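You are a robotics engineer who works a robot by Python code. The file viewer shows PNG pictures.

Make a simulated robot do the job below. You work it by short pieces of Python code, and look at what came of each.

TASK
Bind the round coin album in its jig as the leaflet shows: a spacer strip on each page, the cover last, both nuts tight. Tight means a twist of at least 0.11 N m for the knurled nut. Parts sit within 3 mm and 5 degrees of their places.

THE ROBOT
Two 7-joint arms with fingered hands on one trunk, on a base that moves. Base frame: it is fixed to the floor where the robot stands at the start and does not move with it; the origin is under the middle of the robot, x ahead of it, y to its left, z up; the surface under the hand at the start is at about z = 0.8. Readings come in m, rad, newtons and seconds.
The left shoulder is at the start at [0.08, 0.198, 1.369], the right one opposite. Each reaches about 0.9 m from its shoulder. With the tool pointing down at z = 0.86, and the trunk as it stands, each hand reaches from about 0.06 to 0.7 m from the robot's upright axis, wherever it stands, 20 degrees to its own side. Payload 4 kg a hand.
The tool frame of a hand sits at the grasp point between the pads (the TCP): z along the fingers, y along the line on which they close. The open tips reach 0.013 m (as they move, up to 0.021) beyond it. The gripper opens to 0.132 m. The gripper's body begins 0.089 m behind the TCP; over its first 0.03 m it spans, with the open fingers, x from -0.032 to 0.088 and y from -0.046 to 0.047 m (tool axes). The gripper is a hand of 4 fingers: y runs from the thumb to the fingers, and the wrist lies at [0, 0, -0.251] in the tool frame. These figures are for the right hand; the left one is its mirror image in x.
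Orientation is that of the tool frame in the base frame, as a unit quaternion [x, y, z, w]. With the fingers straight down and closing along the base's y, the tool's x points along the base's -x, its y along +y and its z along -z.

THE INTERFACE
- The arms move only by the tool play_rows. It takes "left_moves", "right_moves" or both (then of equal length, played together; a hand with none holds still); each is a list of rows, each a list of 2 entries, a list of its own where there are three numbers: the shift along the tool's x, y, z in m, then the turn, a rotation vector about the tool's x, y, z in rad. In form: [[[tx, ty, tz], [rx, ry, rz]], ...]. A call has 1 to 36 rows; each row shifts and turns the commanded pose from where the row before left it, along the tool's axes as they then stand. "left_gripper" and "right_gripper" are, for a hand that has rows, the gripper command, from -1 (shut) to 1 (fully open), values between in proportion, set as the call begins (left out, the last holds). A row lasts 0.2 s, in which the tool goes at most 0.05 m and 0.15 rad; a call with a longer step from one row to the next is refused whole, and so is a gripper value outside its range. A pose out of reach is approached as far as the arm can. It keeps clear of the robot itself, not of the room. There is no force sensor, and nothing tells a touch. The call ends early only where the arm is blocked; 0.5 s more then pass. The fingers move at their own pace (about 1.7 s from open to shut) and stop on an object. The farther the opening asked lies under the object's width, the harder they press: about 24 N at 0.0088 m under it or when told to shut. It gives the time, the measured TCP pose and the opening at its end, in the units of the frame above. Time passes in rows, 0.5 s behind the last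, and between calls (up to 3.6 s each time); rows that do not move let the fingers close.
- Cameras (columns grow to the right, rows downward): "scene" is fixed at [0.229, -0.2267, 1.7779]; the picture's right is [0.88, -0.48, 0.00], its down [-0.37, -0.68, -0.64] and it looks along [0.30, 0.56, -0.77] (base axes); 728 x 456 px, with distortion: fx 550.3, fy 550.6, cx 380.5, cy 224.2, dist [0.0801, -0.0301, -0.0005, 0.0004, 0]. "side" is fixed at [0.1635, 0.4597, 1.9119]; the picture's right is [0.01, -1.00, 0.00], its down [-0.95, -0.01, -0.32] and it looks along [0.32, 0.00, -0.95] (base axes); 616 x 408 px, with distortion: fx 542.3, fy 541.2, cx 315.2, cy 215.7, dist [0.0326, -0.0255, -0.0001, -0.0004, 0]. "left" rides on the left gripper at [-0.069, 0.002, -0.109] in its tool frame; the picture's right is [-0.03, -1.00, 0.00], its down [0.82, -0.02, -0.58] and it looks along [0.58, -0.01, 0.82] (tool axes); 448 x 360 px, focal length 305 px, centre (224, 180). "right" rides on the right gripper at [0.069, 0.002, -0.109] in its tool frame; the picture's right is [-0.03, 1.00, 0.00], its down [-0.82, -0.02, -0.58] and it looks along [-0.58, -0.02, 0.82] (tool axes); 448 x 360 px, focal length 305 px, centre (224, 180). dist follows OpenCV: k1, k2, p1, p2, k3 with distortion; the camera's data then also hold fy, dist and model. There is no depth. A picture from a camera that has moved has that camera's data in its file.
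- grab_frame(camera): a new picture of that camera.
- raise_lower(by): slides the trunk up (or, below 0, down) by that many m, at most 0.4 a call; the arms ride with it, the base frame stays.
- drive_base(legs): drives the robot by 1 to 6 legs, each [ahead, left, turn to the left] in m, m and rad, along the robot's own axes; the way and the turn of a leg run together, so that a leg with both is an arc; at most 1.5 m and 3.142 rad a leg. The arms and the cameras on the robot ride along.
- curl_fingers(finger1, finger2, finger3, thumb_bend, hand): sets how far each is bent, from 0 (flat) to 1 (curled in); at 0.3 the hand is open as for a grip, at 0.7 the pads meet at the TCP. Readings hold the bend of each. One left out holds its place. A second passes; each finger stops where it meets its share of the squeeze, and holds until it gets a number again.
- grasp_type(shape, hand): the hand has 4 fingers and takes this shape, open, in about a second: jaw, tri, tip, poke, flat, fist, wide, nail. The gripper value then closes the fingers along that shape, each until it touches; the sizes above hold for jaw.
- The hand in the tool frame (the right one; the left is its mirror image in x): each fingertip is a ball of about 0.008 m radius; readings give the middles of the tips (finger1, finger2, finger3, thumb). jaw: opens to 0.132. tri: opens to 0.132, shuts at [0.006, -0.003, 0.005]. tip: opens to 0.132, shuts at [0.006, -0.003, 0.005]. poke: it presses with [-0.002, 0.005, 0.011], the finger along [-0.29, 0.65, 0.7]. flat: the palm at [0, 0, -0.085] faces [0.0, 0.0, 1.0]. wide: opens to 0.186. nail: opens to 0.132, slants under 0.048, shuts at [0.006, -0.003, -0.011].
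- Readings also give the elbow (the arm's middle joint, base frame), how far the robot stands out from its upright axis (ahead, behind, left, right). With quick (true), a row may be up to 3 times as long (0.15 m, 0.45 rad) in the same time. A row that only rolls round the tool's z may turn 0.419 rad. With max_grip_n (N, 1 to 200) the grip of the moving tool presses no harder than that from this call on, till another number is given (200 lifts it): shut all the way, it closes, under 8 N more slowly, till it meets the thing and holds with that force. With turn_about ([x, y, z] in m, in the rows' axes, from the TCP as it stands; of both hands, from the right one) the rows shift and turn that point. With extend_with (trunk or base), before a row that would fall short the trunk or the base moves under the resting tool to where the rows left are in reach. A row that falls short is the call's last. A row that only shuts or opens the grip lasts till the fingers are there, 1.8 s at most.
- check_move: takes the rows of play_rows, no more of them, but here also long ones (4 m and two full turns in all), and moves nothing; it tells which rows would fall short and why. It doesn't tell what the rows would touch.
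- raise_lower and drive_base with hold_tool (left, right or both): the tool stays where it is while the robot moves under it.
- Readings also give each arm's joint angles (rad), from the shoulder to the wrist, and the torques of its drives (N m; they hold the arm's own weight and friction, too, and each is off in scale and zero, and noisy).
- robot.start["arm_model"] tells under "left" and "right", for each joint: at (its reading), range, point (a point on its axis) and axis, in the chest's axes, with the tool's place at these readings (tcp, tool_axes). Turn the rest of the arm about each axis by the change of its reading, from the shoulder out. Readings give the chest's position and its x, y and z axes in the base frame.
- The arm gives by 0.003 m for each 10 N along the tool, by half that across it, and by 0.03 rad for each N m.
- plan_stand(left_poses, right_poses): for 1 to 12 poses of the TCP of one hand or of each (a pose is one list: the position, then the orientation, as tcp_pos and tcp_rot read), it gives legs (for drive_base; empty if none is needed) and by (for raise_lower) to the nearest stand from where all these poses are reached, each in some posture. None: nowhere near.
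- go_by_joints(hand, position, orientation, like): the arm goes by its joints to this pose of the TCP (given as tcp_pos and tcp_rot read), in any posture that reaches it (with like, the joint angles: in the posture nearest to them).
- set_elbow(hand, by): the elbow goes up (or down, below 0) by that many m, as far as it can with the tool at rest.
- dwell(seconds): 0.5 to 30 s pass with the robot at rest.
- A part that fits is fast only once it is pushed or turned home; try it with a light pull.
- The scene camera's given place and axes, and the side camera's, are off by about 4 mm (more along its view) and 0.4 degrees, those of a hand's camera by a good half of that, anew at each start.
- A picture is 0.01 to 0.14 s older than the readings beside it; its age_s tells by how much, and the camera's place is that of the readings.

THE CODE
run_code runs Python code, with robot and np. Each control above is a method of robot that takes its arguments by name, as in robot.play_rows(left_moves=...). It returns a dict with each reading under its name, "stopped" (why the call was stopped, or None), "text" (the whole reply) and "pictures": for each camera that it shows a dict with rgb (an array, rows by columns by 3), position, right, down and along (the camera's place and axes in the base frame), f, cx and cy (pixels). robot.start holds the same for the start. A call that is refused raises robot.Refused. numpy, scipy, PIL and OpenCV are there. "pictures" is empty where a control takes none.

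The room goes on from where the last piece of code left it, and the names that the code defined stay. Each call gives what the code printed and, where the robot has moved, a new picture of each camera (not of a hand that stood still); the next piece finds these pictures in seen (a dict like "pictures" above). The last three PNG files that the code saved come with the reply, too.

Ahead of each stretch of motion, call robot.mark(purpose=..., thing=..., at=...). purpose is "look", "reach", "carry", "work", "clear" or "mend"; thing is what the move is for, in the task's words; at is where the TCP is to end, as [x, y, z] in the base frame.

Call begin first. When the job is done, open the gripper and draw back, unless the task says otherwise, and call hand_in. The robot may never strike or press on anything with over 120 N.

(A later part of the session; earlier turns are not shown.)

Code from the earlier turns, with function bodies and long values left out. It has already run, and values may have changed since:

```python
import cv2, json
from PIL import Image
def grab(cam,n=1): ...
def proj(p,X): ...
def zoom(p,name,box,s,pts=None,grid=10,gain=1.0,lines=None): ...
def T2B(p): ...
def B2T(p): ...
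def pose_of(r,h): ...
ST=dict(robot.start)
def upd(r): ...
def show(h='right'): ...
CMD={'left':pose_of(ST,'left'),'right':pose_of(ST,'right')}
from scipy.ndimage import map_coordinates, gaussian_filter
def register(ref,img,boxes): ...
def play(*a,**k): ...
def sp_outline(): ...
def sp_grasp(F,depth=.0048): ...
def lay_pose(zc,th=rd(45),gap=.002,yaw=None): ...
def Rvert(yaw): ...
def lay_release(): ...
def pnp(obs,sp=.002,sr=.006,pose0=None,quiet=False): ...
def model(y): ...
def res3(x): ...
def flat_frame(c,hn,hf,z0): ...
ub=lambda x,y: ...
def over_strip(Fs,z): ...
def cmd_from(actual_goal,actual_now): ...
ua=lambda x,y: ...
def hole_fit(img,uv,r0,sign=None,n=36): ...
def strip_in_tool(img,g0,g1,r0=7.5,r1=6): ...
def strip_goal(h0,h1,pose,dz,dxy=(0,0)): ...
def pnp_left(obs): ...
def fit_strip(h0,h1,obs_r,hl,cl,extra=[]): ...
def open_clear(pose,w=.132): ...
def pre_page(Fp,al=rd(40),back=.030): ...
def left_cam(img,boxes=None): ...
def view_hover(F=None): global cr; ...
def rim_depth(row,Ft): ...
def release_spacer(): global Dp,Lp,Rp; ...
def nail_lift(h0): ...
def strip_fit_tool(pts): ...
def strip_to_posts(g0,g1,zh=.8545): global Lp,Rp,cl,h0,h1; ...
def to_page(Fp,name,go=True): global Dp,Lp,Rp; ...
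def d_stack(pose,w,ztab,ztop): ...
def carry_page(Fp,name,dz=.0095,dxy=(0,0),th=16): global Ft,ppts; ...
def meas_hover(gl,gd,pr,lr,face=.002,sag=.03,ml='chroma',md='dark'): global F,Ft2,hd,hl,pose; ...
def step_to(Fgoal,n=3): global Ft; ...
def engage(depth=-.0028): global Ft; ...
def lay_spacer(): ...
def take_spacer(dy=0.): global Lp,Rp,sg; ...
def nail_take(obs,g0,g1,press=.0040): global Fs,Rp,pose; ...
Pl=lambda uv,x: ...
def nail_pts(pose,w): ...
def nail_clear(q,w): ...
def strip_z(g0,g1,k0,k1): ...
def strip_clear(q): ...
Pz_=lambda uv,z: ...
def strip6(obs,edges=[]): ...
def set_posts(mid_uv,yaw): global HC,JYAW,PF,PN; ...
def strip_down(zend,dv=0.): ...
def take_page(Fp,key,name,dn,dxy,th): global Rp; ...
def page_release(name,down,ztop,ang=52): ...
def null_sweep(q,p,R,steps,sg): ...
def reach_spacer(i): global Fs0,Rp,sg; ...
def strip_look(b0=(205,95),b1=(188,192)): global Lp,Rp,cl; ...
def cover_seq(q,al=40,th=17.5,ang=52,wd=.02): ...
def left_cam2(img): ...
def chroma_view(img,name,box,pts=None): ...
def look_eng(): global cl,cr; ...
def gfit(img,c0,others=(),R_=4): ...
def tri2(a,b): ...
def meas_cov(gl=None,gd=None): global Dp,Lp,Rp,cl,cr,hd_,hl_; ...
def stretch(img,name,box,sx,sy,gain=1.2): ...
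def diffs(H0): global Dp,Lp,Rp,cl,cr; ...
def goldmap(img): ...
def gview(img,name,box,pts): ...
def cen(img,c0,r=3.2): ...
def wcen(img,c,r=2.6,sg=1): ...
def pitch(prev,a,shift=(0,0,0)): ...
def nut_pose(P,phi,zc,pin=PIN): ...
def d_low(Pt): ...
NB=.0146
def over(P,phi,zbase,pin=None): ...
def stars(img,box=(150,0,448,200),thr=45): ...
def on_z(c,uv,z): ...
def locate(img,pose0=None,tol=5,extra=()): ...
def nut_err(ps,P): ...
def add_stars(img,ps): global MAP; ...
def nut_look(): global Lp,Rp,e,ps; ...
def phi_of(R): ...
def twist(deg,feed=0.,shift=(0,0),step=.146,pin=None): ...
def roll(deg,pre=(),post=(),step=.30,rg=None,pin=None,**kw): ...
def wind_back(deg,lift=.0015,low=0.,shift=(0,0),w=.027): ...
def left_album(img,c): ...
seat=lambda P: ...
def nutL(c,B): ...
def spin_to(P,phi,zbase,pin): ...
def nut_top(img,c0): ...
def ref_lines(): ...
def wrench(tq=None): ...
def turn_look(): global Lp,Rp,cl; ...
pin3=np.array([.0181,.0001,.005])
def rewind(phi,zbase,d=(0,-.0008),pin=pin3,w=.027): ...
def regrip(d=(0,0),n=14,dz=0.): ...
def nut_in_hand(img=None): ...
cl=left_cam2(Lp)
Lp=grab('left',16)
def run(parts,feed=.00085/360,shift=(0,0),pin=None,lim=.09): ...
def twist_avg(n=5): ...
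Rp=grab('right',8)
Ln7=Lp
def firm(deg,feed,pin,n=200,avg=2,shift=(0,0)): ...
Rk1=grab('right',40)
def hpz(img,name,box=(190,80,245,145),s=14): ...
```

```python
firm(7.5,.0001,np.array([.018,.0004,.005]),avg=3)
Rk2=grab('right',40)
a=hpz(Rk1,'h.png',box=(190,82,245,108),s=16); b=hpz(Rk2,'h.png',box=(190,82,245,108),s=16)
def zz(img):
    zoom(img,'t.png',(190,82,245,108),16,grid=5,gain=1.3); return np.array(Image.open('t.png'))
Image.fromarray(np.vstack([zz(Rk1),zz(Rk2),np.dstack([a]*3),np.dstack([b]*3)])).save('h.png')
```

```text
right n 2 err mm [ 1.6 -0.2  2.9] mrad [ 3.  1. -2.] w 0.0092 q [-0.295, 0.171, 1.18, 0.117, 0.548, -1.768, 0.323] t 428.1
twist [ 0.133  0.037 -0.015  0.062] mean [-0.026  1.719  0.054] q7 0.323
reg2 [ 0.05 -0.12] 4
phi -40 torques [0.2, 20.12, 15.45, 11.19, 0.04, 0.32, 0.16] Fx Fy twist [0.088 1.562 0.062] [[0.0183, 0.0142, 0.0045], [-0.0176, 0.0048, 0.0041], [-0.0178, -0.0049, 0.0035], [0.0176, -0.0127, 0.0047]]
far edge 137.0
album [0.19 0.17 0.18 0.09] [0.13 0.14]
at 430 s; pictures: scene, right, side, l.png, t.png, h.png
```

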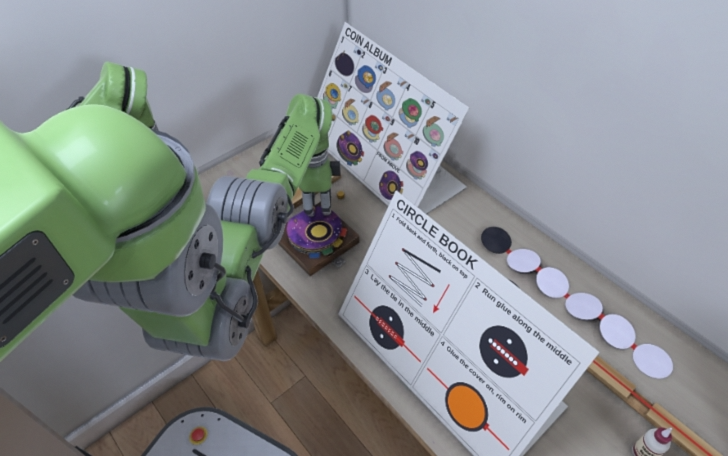

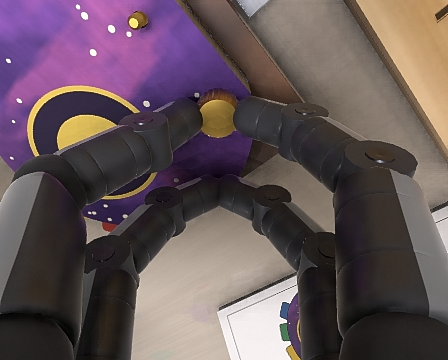

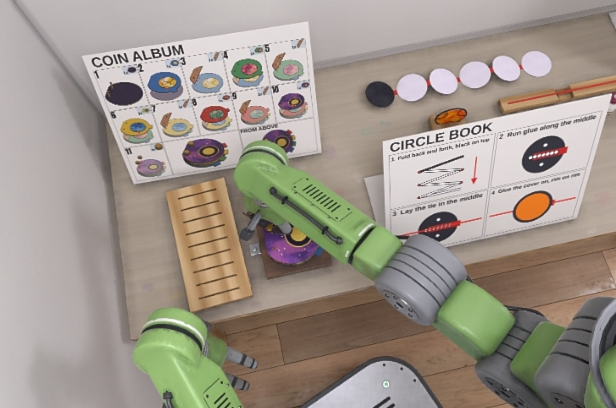

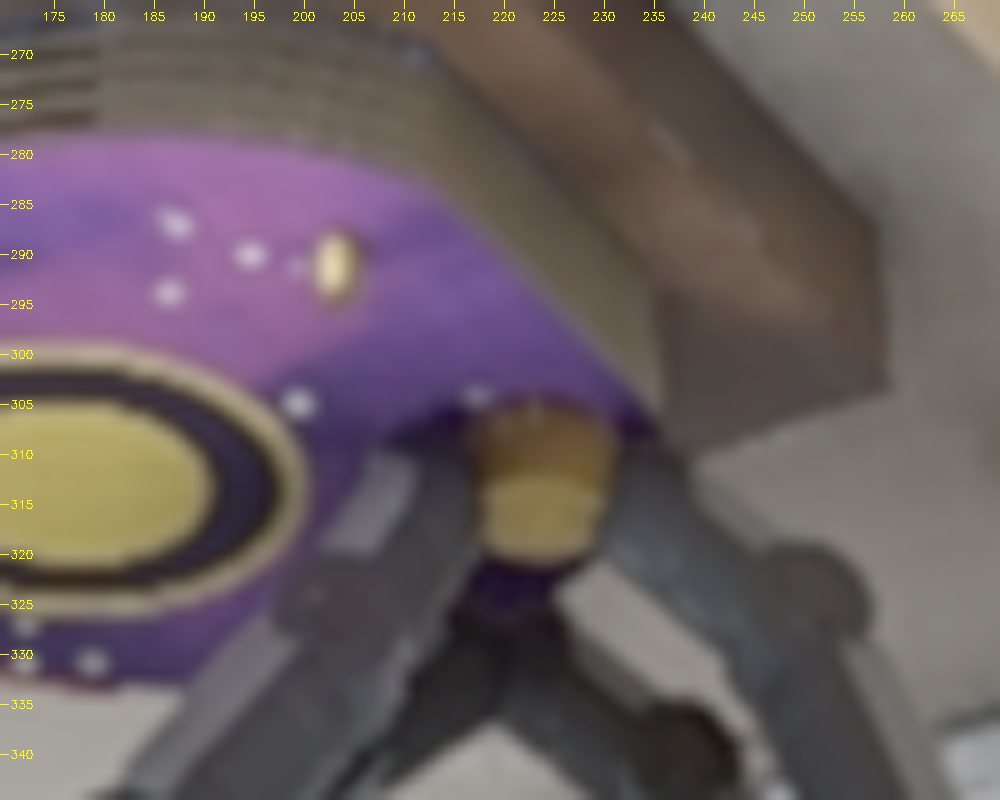

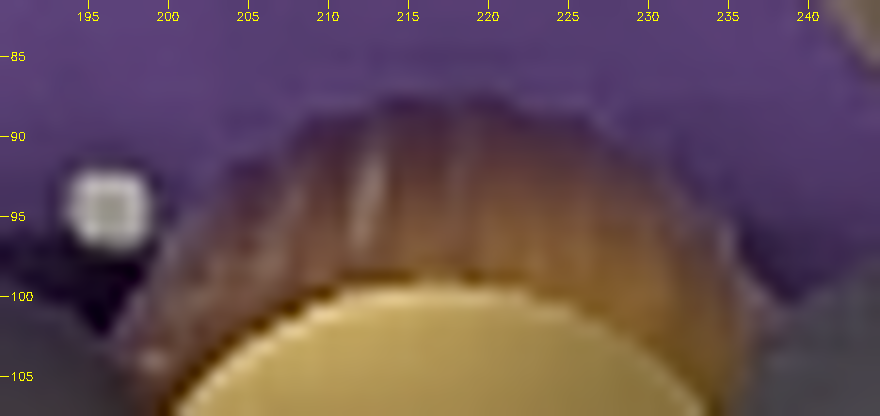

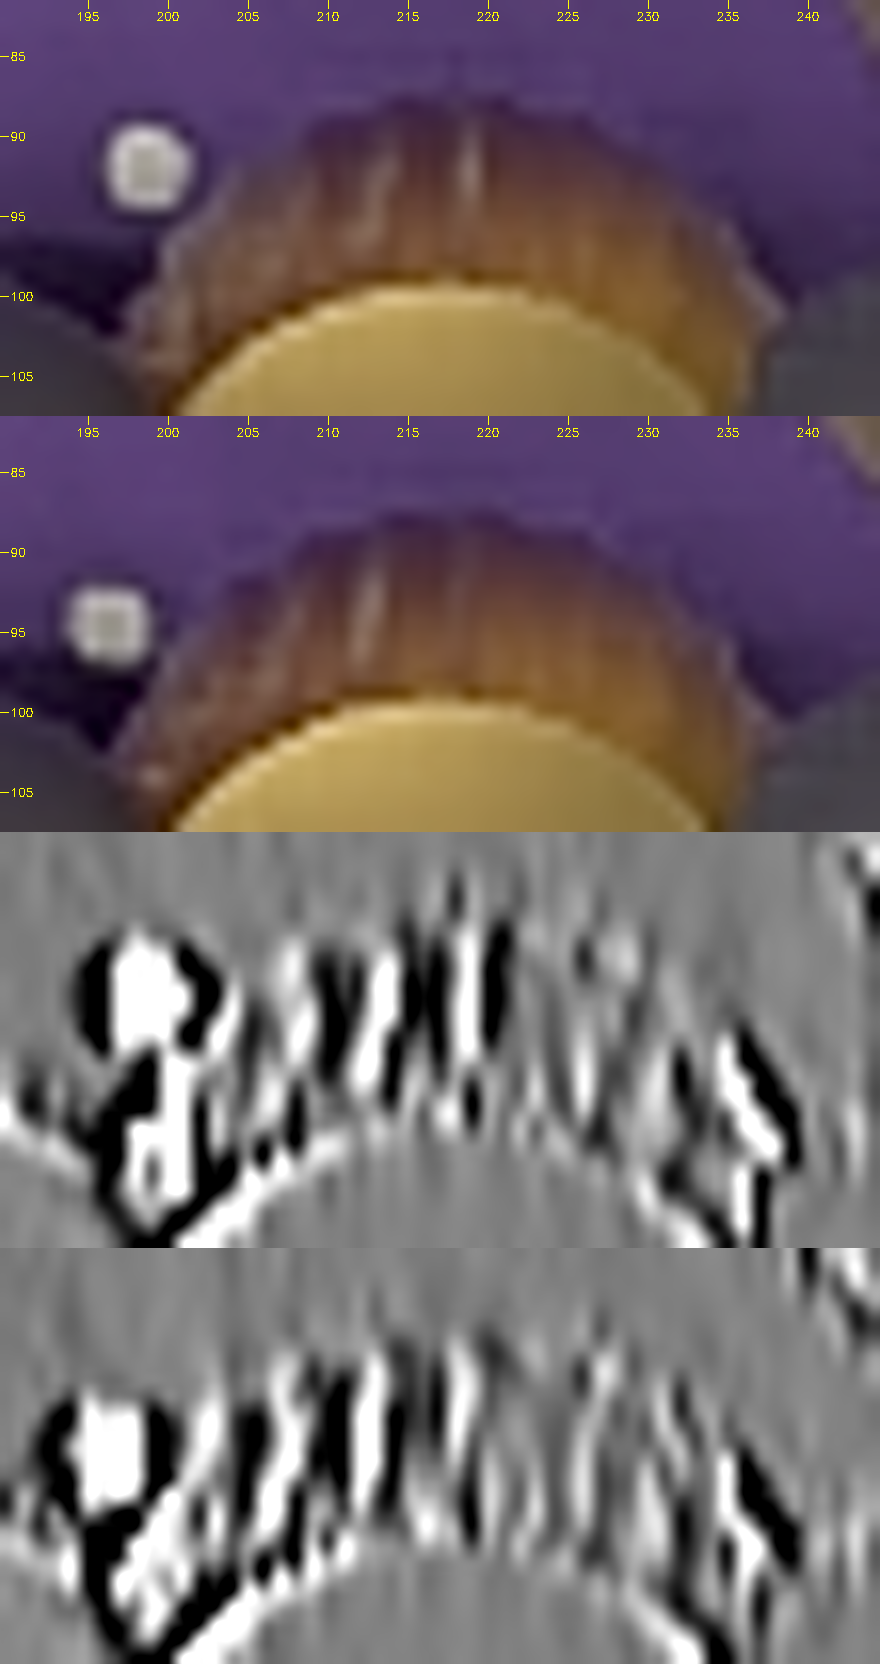

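```python
firm(45,.0002,np.array([.018,.0003,.005]),avg=3,shift=(-.0002,0))
Rk3=grab('right',30)
b=hpz(Rk3,'h.png',box=(190,82,245,108),s=16)
Image.fromarray(np.vstack([zz(Rk2),zz(Rk3),np.dstack([b]*3)])).save('h.png')
zoom(Rk3,'r.png',(180,75,250,150),12,grid=10,gain=1.4,lines=ref_lines()); zoom(Lp,'l.png',(140,245,250,335),8,grid=10,gain=1.8)
```

```text
right n 8 err mm [-0.2 -0.7  4.4] mrad [-4. -1.  1.] w 0.0091 q [-0.3, 0.101, 1.314, 0.021, 0.527, -1.726, 1.093] t 431.5
twist [0.14  0.035 0.062 0.14 ] mean [ 0.971 -0.366  0.094] q7 1.091
reg2 [-0.03 -0.04] 4
phi -86 torques [-0.17, 18.65, 14.59, 10.47, 0.15, 0.08, 0.2] Fx Fy twist [ 0.656 -0.529  0.14 ] [[0.0183, 0.0142, 0.0045], [-0.0176, 0.0048, 0.0041], [-0.0178, -0.0049, 0.0035], [0.0176, -0.0127, 0.0047]]
far edge 137.7
album [-0.66 -0.3   0.17 -0.09] [0.16 0.19]
at 433 s; pictures: scene, right, side, h.png, r.png, l.png
```

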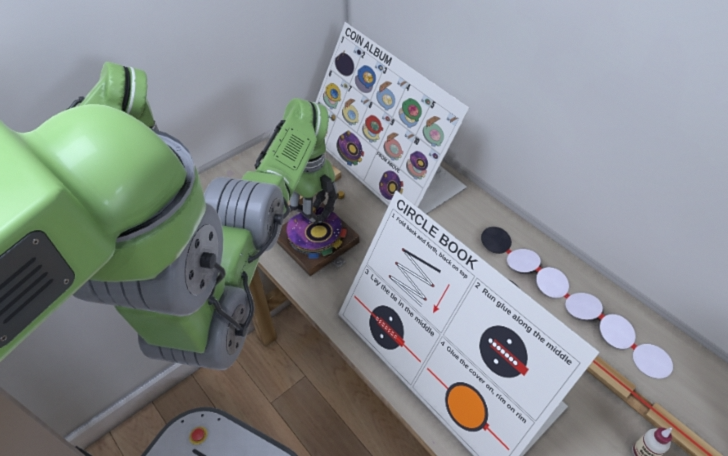

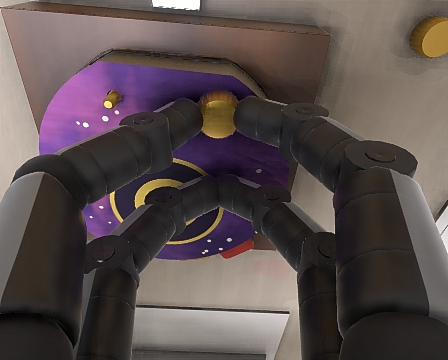

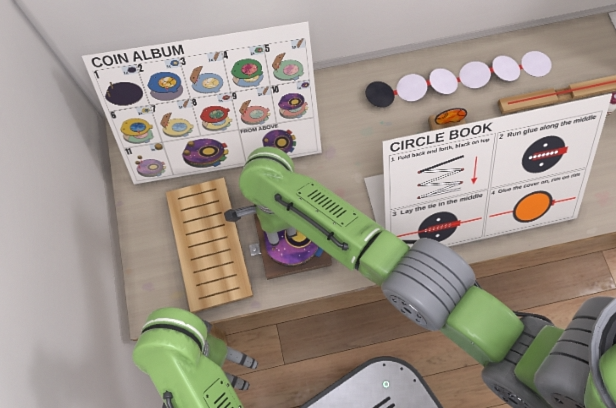

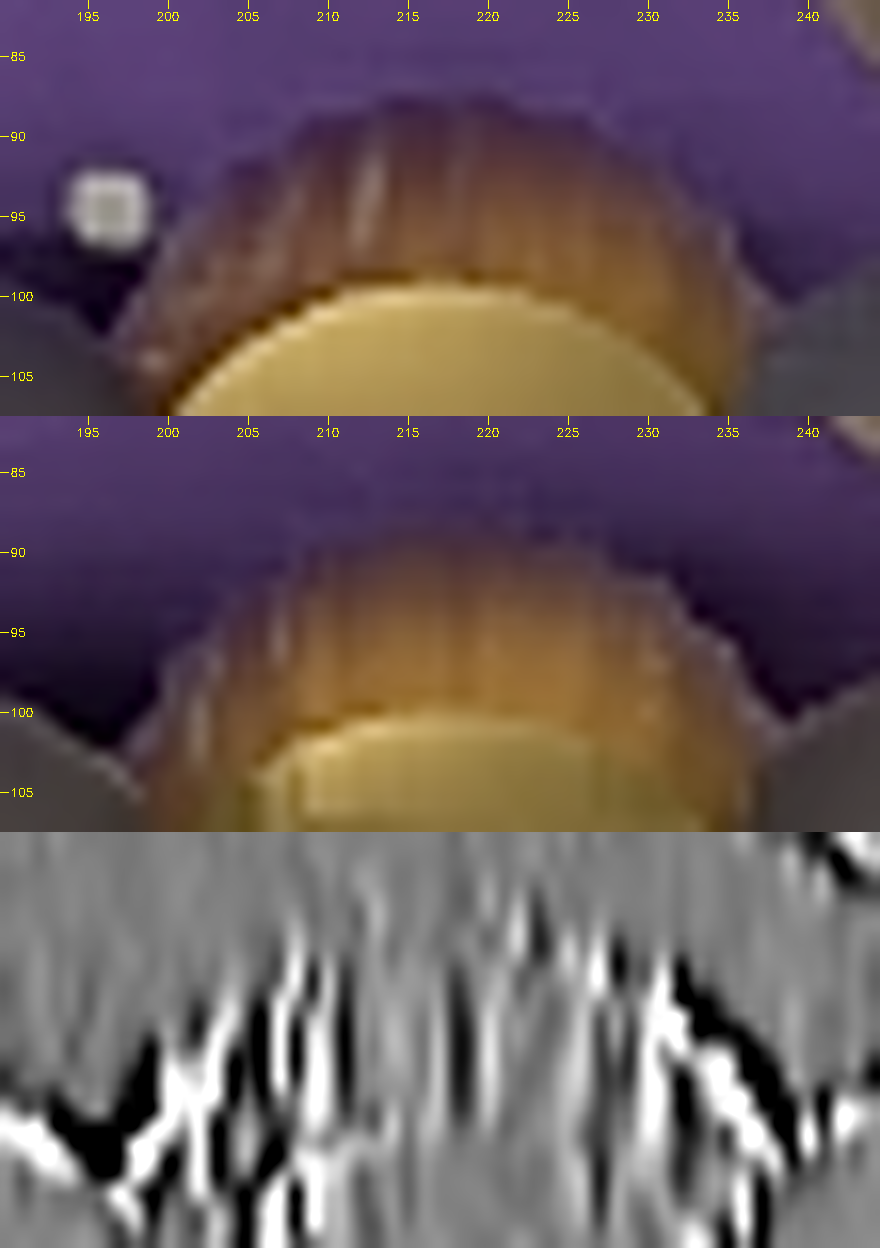

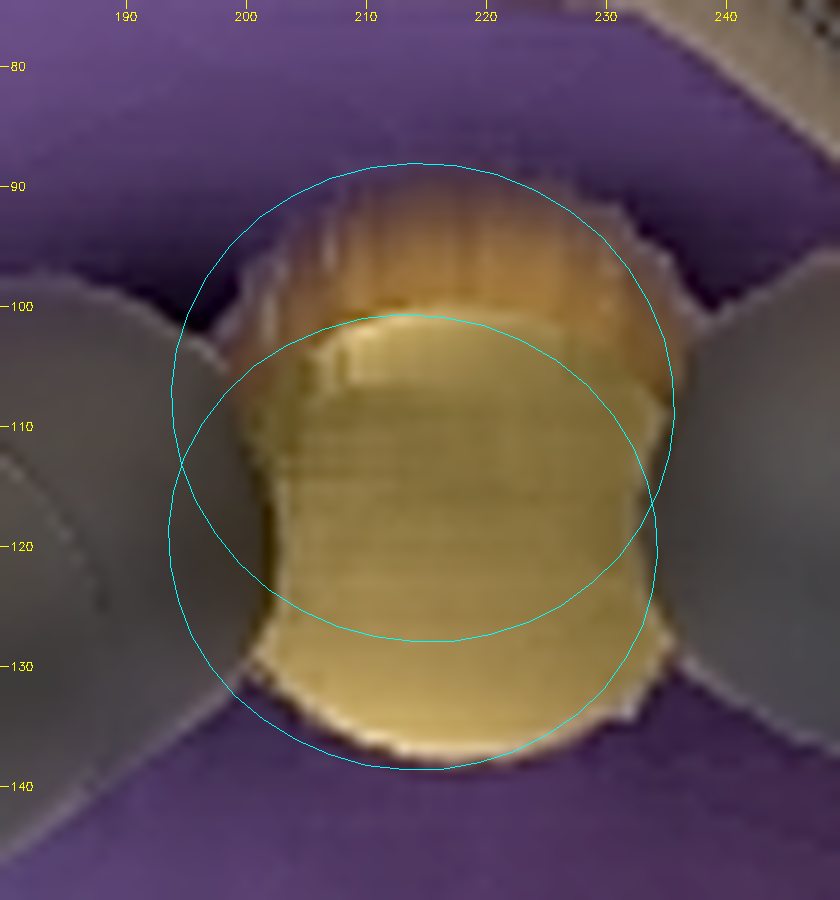

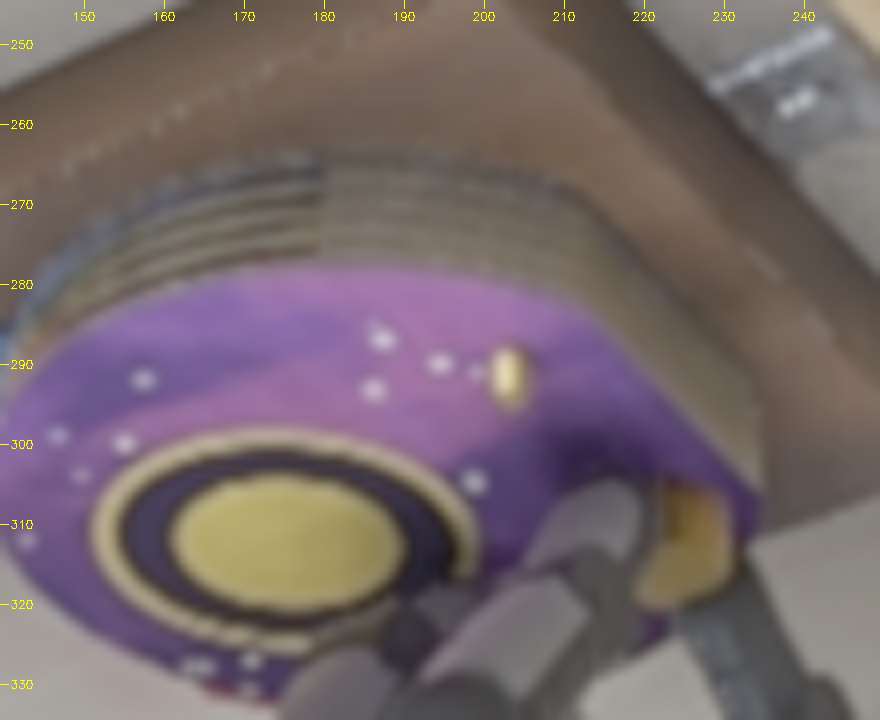

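```python
firm(37.5,.0001,np.array([.018,.0004,.005]),avg=5)
Rk4=grab('right',30)
b=hpz(Rk4,'h.png',box=(190,82,245,108),s=16)
Image.fromarray(np.vstack([zz(Rk3),zz(Rk4),np.dstack([b]*3)])).save('h.png')
zoom(Rk4,'r.png',(180,75,250,150),12,grid=10,gain=1.4,lines=ref_lines()); zoom(Lp,'l.png',(140,245,250,335),8,grid=10,gain=1.8)
```

```text
right n 6 err mm [0.9 2.5 3.5] mrad [-7.  2. -7.] w 0.0091 q [-0.323, 0.063, 1.354, 0.021, 0.527, -1.731, 1.777] t 434.6
twist [-0.002  0.083  0.078  0.018 -0.024  0.025] mean [ 0.799 -1.01   0.03 ] q7 1.775
reg2 [ 0.01 -0.15] 4
phi -123 torques [0.16, 18.24, 14.61, 10.91, 0.11, 0.27, 0.09] Fx Fy twist [ 1.41  -0.3    0.025] [[0.0183, 0.0142, 0.0045], [-0.0176, 0.0048, 0.0041], [-0.0178, -0.0049, 0.0035], [0.0181, -0.0129, 0.0039]]
far edge 137.3
album [-0.48 -0.29  0.08 -0.23] [0.16 0.53]
at 437 s; pictures: scene, right, side, h.png, r.png, l.png
```

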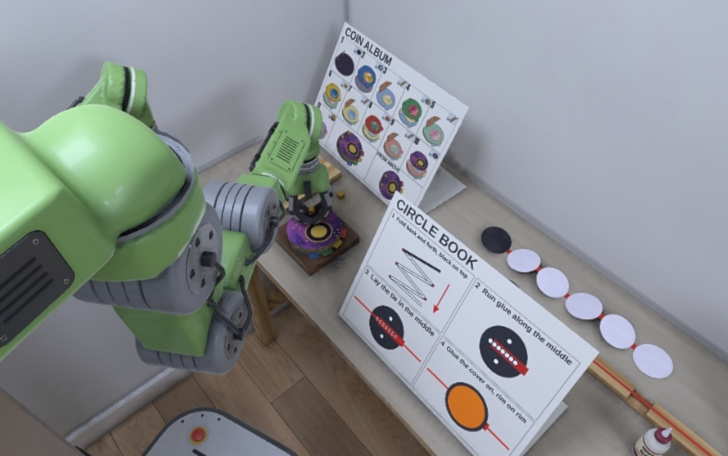

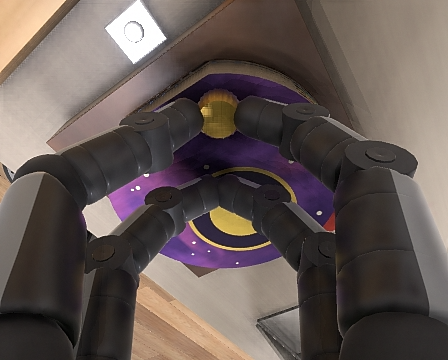

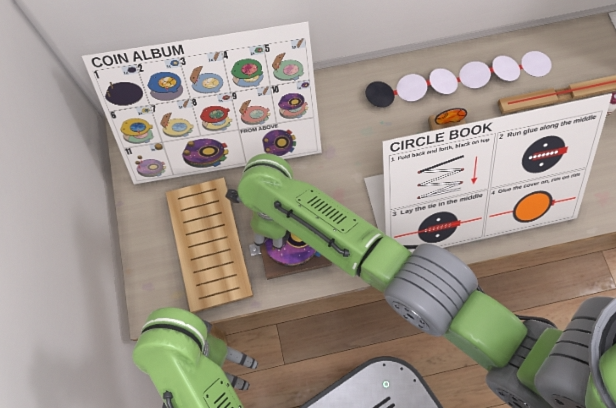

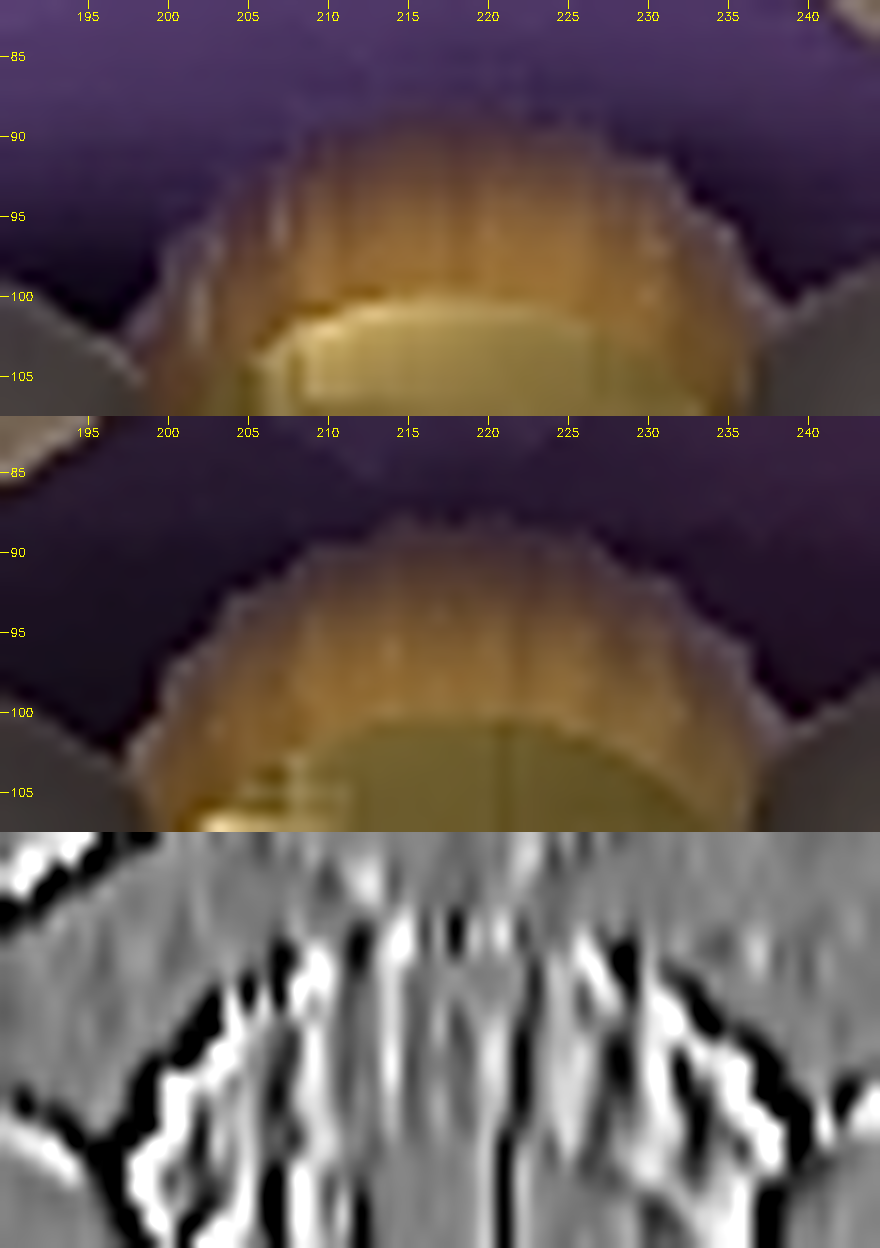

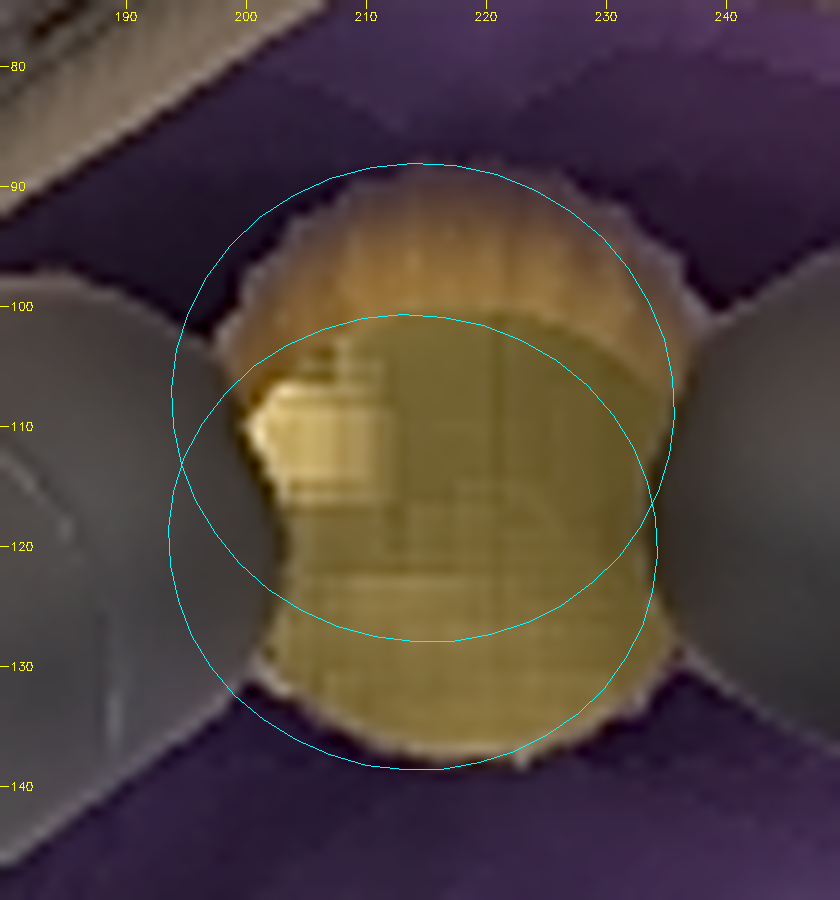

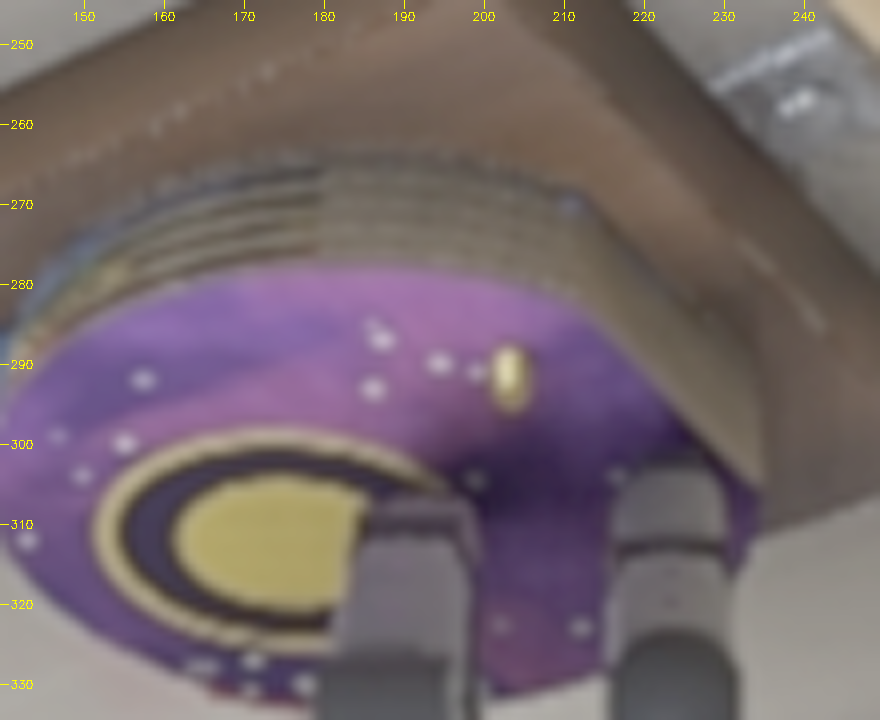

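```python
names=[n for n in globals() if n.startswith('Ln') or n in('Lb',)]; print(names)
ims=[]
for nm in ['Ln1','Ln2','Ln3','Ln5','Ln6']:
    I=globals()[nm]; zoom(I,'t.png',(205,298,240,330),10,grid=5,gain=1.8); ims.append(np.array(Image.open('t.png')))
    A=I['avg']; Y=(A[...,0]+A[...,1]-2*A[...,2]); G=A.mean(2)
    col=Y[:,220:225].mean(1); g=np.gradient(col); i=317+np.argmin(g[317:328]); w=np.clip(-g[i-2:i+3],0,None); lo=(w*np.arange(i-2,i+3)).sum()/w.sum()
    colg=A[:,220:225,1].mean(1); g=np.gradient(colg); i=310+np.argmax(g[310:319]); w=np.clip(g[i-2:i+3],0,None); up=(w*np.arange(i-2,i+3)).sum()/w.sum()
    def cen(x,y):
        b=A[y-3:y+4,x-3:x+4,1]; b=np.clip(b-np.median(b)-.3*(b.max()-np.median(b)),0,None); yy,xx=np.mgrid[y-3:y+4,x-3:x+4]; return np.round([(b*xx).sum()/b.sum(),(b*yy).sum()/b.sum()],2)
    print(nm,'top face near edge %.2f far edge %.2f'%(up,lo),'stars',cen(211,323),cen(216,305),cen(194,290))
Image.fromarray(np.hstack(ims)).save('cmp.png')
B=np.r_[T2B([.6095,.4205,0])[:2],.847]
print(proj(cl,[B,B+[0,0,.001],B+[0,0,.012],B+[0,0,.013]]))
```

```text
['Ln1', 'Ln2', 'Ln3', 'Lb', 'Ln4', 'Ln5', 'Ln6', 'Ln7']
Ln1 top face near edge 315.12 far edge 322.24 stars [210.22 323.97] [217.04 304.13] [194.7  290.68]
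Ln2 top face near edge 314.22 far edge 321.79 stars [209.52 320.82] [215.84 305.33] [194.27 290.91]
Ln3 top face near edge 314.07 far edge 321.49 stars [211.34 323.95] [216.89 306.54] [194.19 290.83]
Ln5 top face near edge 312.59 far edge 320.55 stars [211.47 322.99] [215.48 304.76] [192.59 290.13]
Ln6 top face near edge 312.77 far edge 320.20 stars [211.5 323. ] [216.64 305.22] [193.57 290.04]
[[221.6236 307.4803]
 [221.6193 308.2178]
 [221.5713 316.5454]
 [221.5668 317.3226]]
at 437 s; pictures: t.png, cmp.png
```

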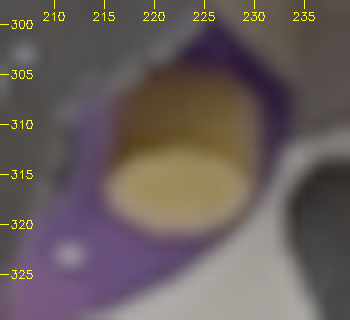

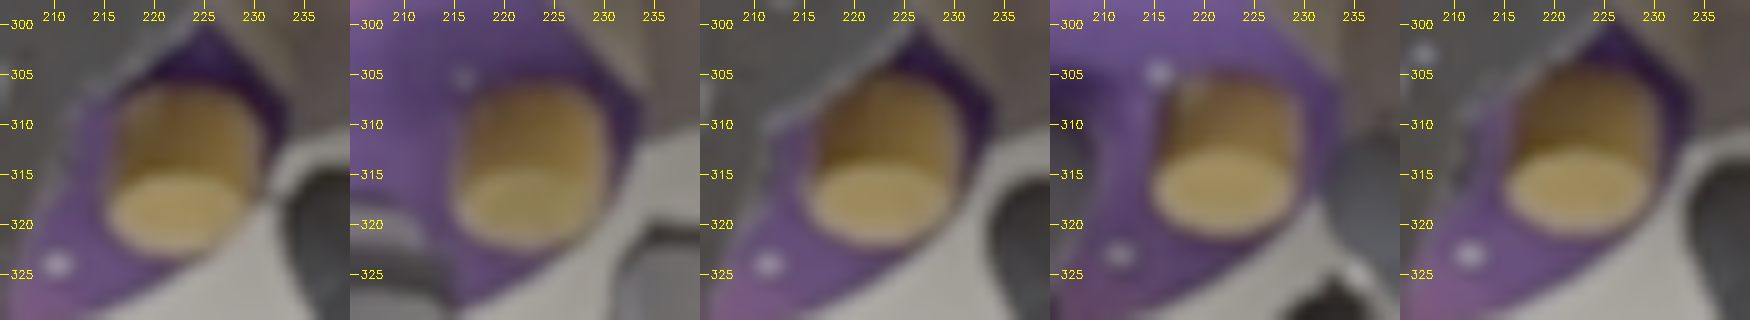

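```python
def next_stroke(phi,zbase,inhand=(.018,.0004,.005),bias=(.0008,.0010)):
    pa_,Ra_=pose_of(ST,'right'); nutA=pa_+Ra_@np.array(inhand); pc,Rc=CMD['right']; nutC=pc+Rc@pin3
    d=B2T(nutA-nutC)[:2]-np.array(bias); print('nut at',np.round(B2T(nutA),4),'d',np.round(d,4))
    rewind(phi,zbase,d=tuple(d)); show(); print(nut_in_hand())
next_stroke(125,.8450,bias=(.0010,.0008))
Rk5=grab('right',30); zoom(Rk5,'r.png',(180,75,250,150),12,grid=10,gain=1.4,lines=ref_lines())
```

```text
nut at [0.6103 0.4232 0.857 ] d [0.0002 0.0014]
every row is in reach
right n 19 err mm [0.4 1.8 4. ] mrad [0. 7. 1.] w 0.0264 q [-0.368, 0.164, 0.92, 0.541, 0.66, -1.99, -2.384] t 442.2
reg2 [-0.14  0.09] 2
phi 125 torques [-0.85, 18.48, 13.73, 9.67, -0.12, 0.0, -0.01] Fx Fy twist [ 0.102 -0.717 -0.067] [[0.0177, 0.0215, 0.0049], [-0.0186, 0.021, 0.0052], [-0.0178, -0.0227, 0.0046], [0.018, -0.02, 0.0049]]
right t 442.2 tcp [0.5994 0.4389 0.8636] z [-0.007  0.    -1.   ] x [ 0.574 -0.819 -0.004] w 0.0264 q [-0.368, 0.164, 0.92, 0.541, 0.66, -1.99, -2.384]
130.78455845490222
at 442 s; pictures: scene, right, side, l.png, r.png
```

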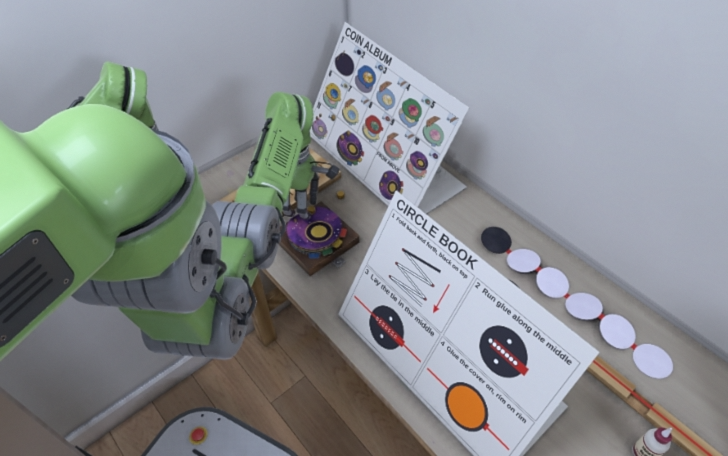

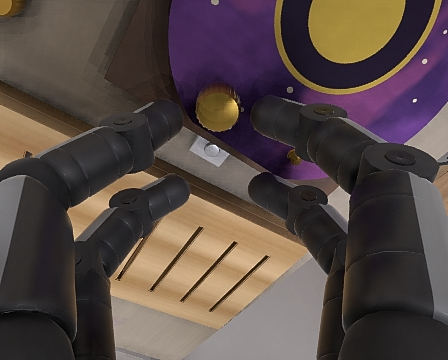

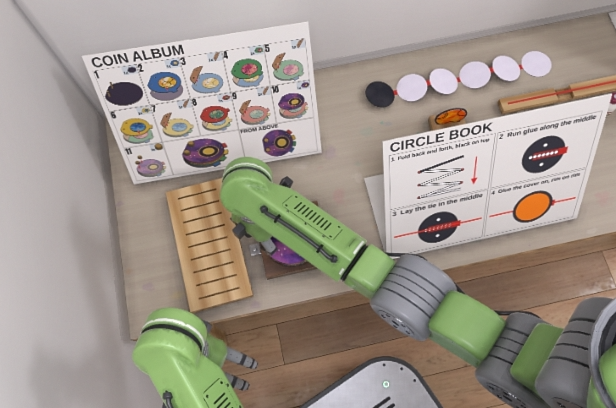

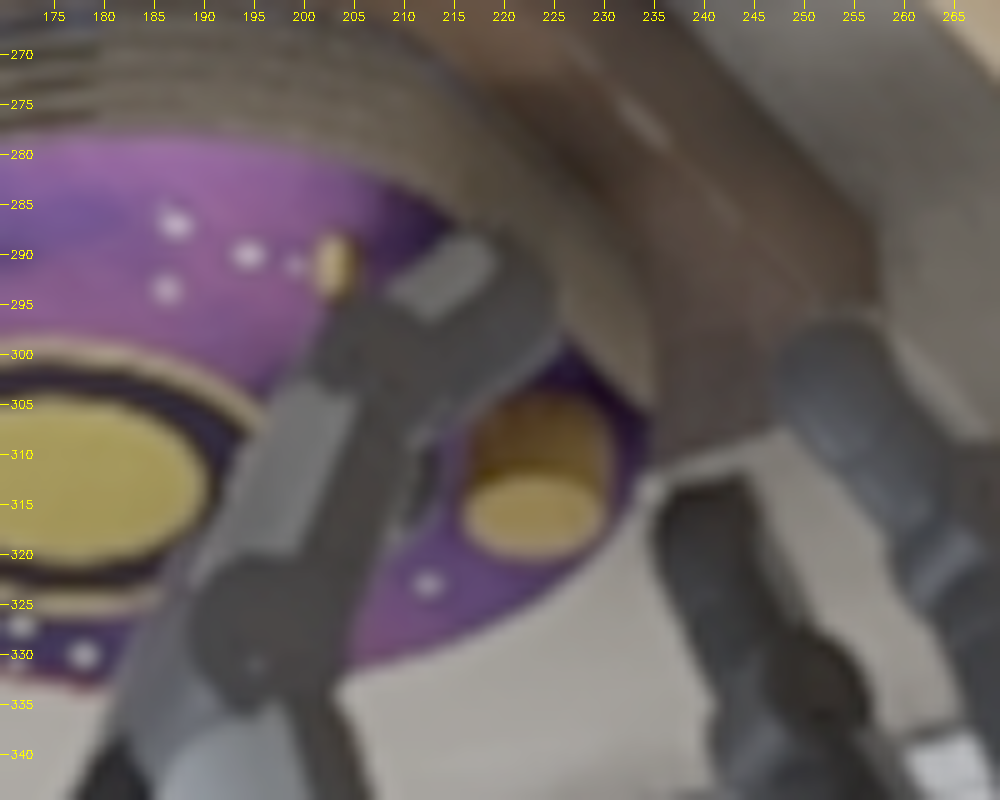

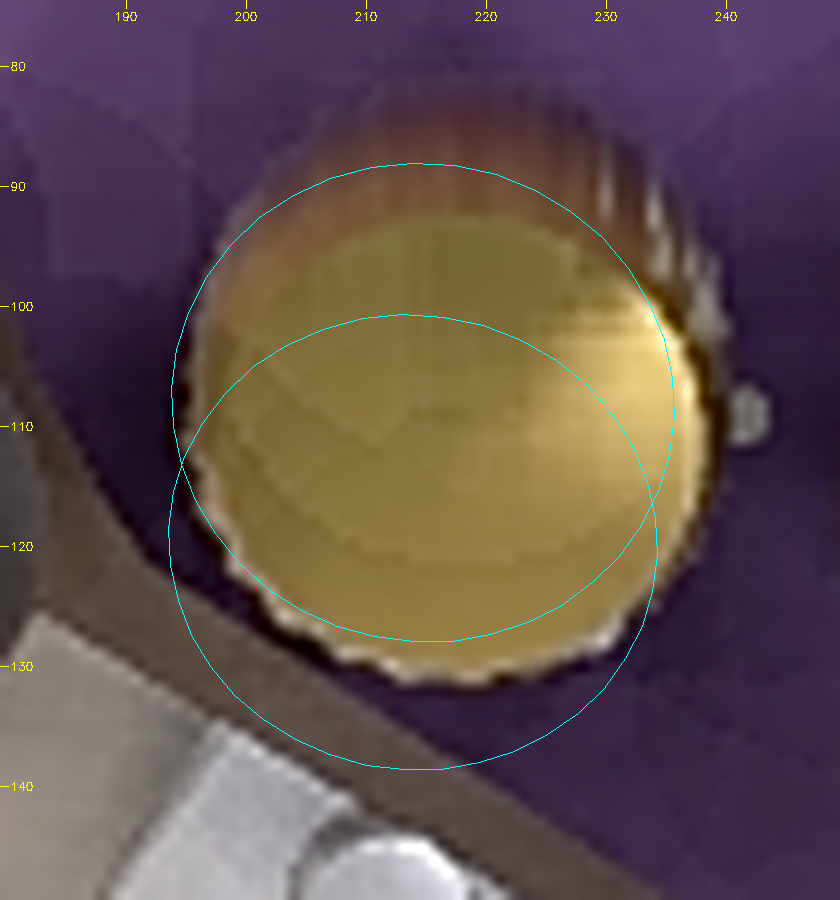

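```python
Ln8=Lp
def nut_centre(img):
    "top-face centre from its far edge and the side edges; returns px"
    A=img['avg']; Y=(A[...,0]+A[...,1]-2*A[...,2])
    m=(gaussian_filter(Y,.6)[85:150,180:255]>70).astype(np.uint8); n,lab,st,ce=cv2.connectedComponentsWithStats(m); k=1+np.argmax(st[1:,4]); ys,xs=np.nonzero(lab==k)
    yb=ys.max(); sel=(ys>yb-14)&(ys<yb-3); x=xs[sel].mean()+180
    col=Y[:,int(round(x))-3:int(round(x))+4].mean(1); g=np.gradient(col); j=yb+85; i=j-4+np.argmin(g[j-4:j+5]); w=np.clip(-g[i-2:i+3],0,None); fe=(w*np.arange(i-2,i+3)).sum()/w.sum()
    return np.array([x,fe])
def nut_off(img,zb):
    "nut minus pinch middle, along tool x and y (m); zb: height of the nut's underside"
    x,fe=nut_centre(img); dz=(pose_of(ST,'right')[0][2]-zb-NB)*1e3
    o=np.array([(138.3-dz-fe)/2.25,(x-216.3)/2.5])*1e-3; print('px',np.round([x,fe],1),'low by %.1f mm'%dz,'off x,y mm',np.round(o*1e3,1)); return o
print(nut_off(Rk5,.8467))
p,R=CMD['right']; pa=[(p+T2B([.0011,-.0021,-.0012]),R)]
robot.mark(purpose='reach',thing='knurled nut',at=pa[-1][0].tolist()); play(right=pa); Rp=grab('right',8); o=nut_off(Rp,.8467)
zoom(Rp,'r.png',(180,75,250,150),12,grid=10,gain=1.4,lines=ref_lines())
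```

```text
px [217.4 131. ] low by 2.3 mm off x,y mm [2.2 0.5]
[0.0022 0.0005]
right n 1 err mm [0.1 0.9 3.1] mrad [0. 7. 1.] w 0.0264 q [-0.365, 0.161, 0.918, 0.545, 0.658, -1.986, -2.391] t 442.8
px [216.3 137.9] low by 0.2 mm off x,y mm [ 0.1 -0. ]
at 443 s; pictures: scene, side, r.png
```

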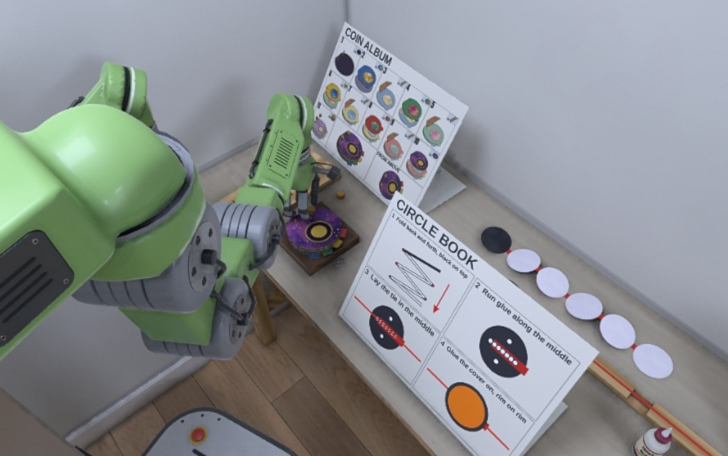

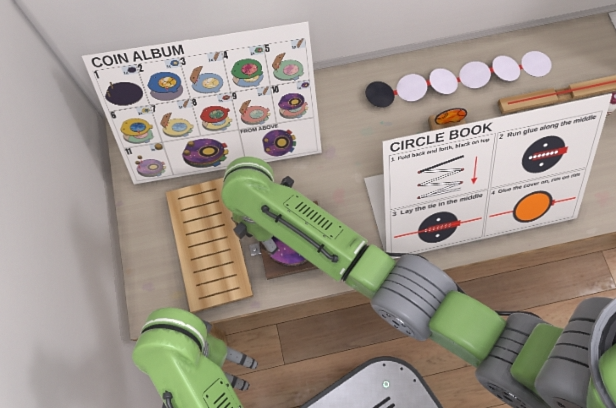

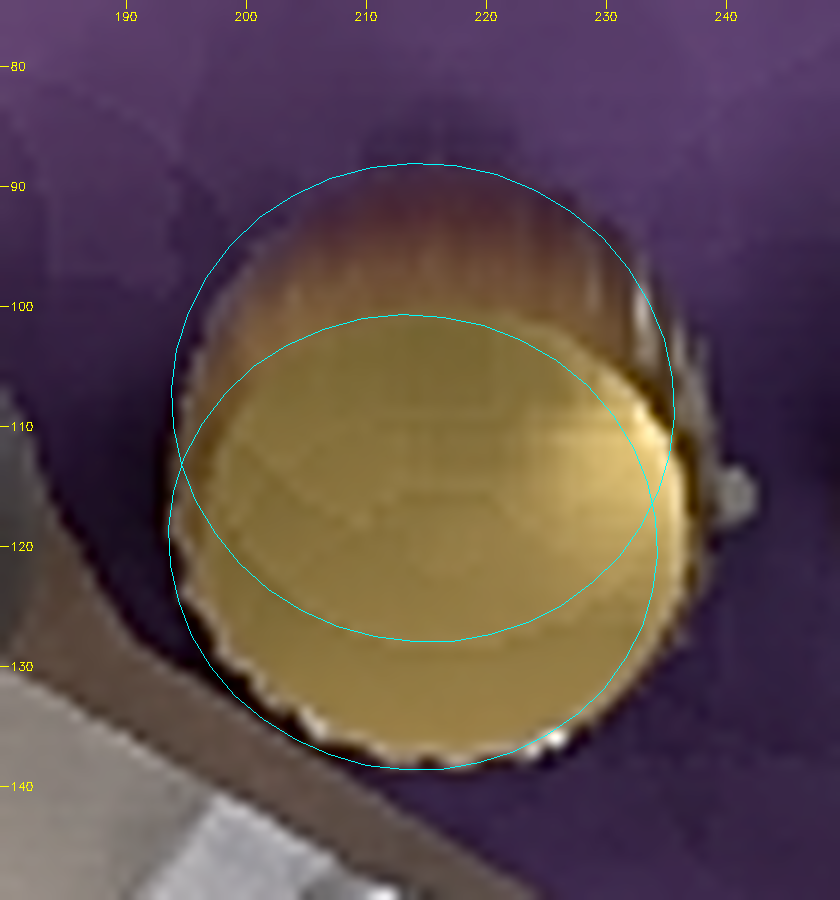

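```python
regrip(d=(0,0),n=14,dz=-.0002); K=[grab('right',12)]; print(nut_in_hand(K[0]),ST['right_fingertips'],np.round(wrench(),3))
def run(parts,ref,feed=.00075/360,pin=None,lim=.10,n=None,fe0=138.0):
    for i,d in enumerate(parts):
        kw={} if n is None or i else dict(rg=-1,max_grip_n=n)
        play(right=twist(d,d*feed,pin=pin),**kw); x=wrench()
        if x[2]>lim*.8: x=twist_avg(2)
        K.append(grab('right',12)); fe=nut_in_hand(K[-1])
        L=grab('left',6); o=register(ref,L,[(150,228,215,255),(140,288,165,316),(180,282,198,298)]); al=o[1:,:2]-o[0,:2]
        print('phi',round(phi_of(CMD['right'][1])),'Fx Fy twist',np.round(x,3),'far edge %.1f'%fe,'album',np.round(al.ravel(),2),np.round(o[1:,2],2),'tips',ST['right_fingertips'][0][1],ST['right_fingertips'][3][1])
        if x[2]>lim or np.hypot(x[0],x[1])>4 or abs(fe-fe0)>3 or np.abs(al[0]).max()>1.3: print('stop to look'); break
    turn_look(); Image.fromarray(np.vstack([zz(k) for k in K[-4:]])).save('h.png')
if abs(nut_in_hand(K[0])-138)<2.5:
    run([52.5,52.5,52.5,52.5,45],Ln8,pin=np.array([.018,0,.005]),n=200)
```

```text
right n 3 err mm [-0.2  1.4  2.3] mrad [0. 7. 1.] w 0.0077 q [-0.365, 0.162, 0.915, 0.543, 0.656, -1.984, -2.391] t 444.3
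138.97502054032327 [[0.0175, 0.0126, 0.0046], [-0.0179, 0.0039, 0.0027], [-0.0182, -0.006, 0.0029], [0.0195, -0.0124, 0.0054]] [ 0.24  -0.501 -0.061]
right n 7 err mm [3.1 0.3 7. ] mrad [-3. -4. -3.] w 0.0015 q [-0.347, 0.232, 0.948, 0.387, 0.606, -1.902, -1.531] t 446.6
phi 72 Fx Fy twist [-1.836  2.018 -0.026] far edge 145.6 album [-1.73  3.07  1.91  3.29] [0.42 1.06] tips 0.0004 -0.0103
stop to look
reg2 [-0.35 -0.04] 4
phi 72 torques [-2.01, 15.83, 11.52, 7.82, 0.61, 0.37, 0.08] Fx Fy twist [-1.836  2.018 -0.026] [[0.0179, 0.0004, 0.0006], [-0.0178, 0.0067, 0.0053], [-0.0184, -0.0035, 0.0036], [0.0177, -0.0103, 0.0056]]
at 447 s; pictures: scene, right, side, l.png, t.png, h.png
```

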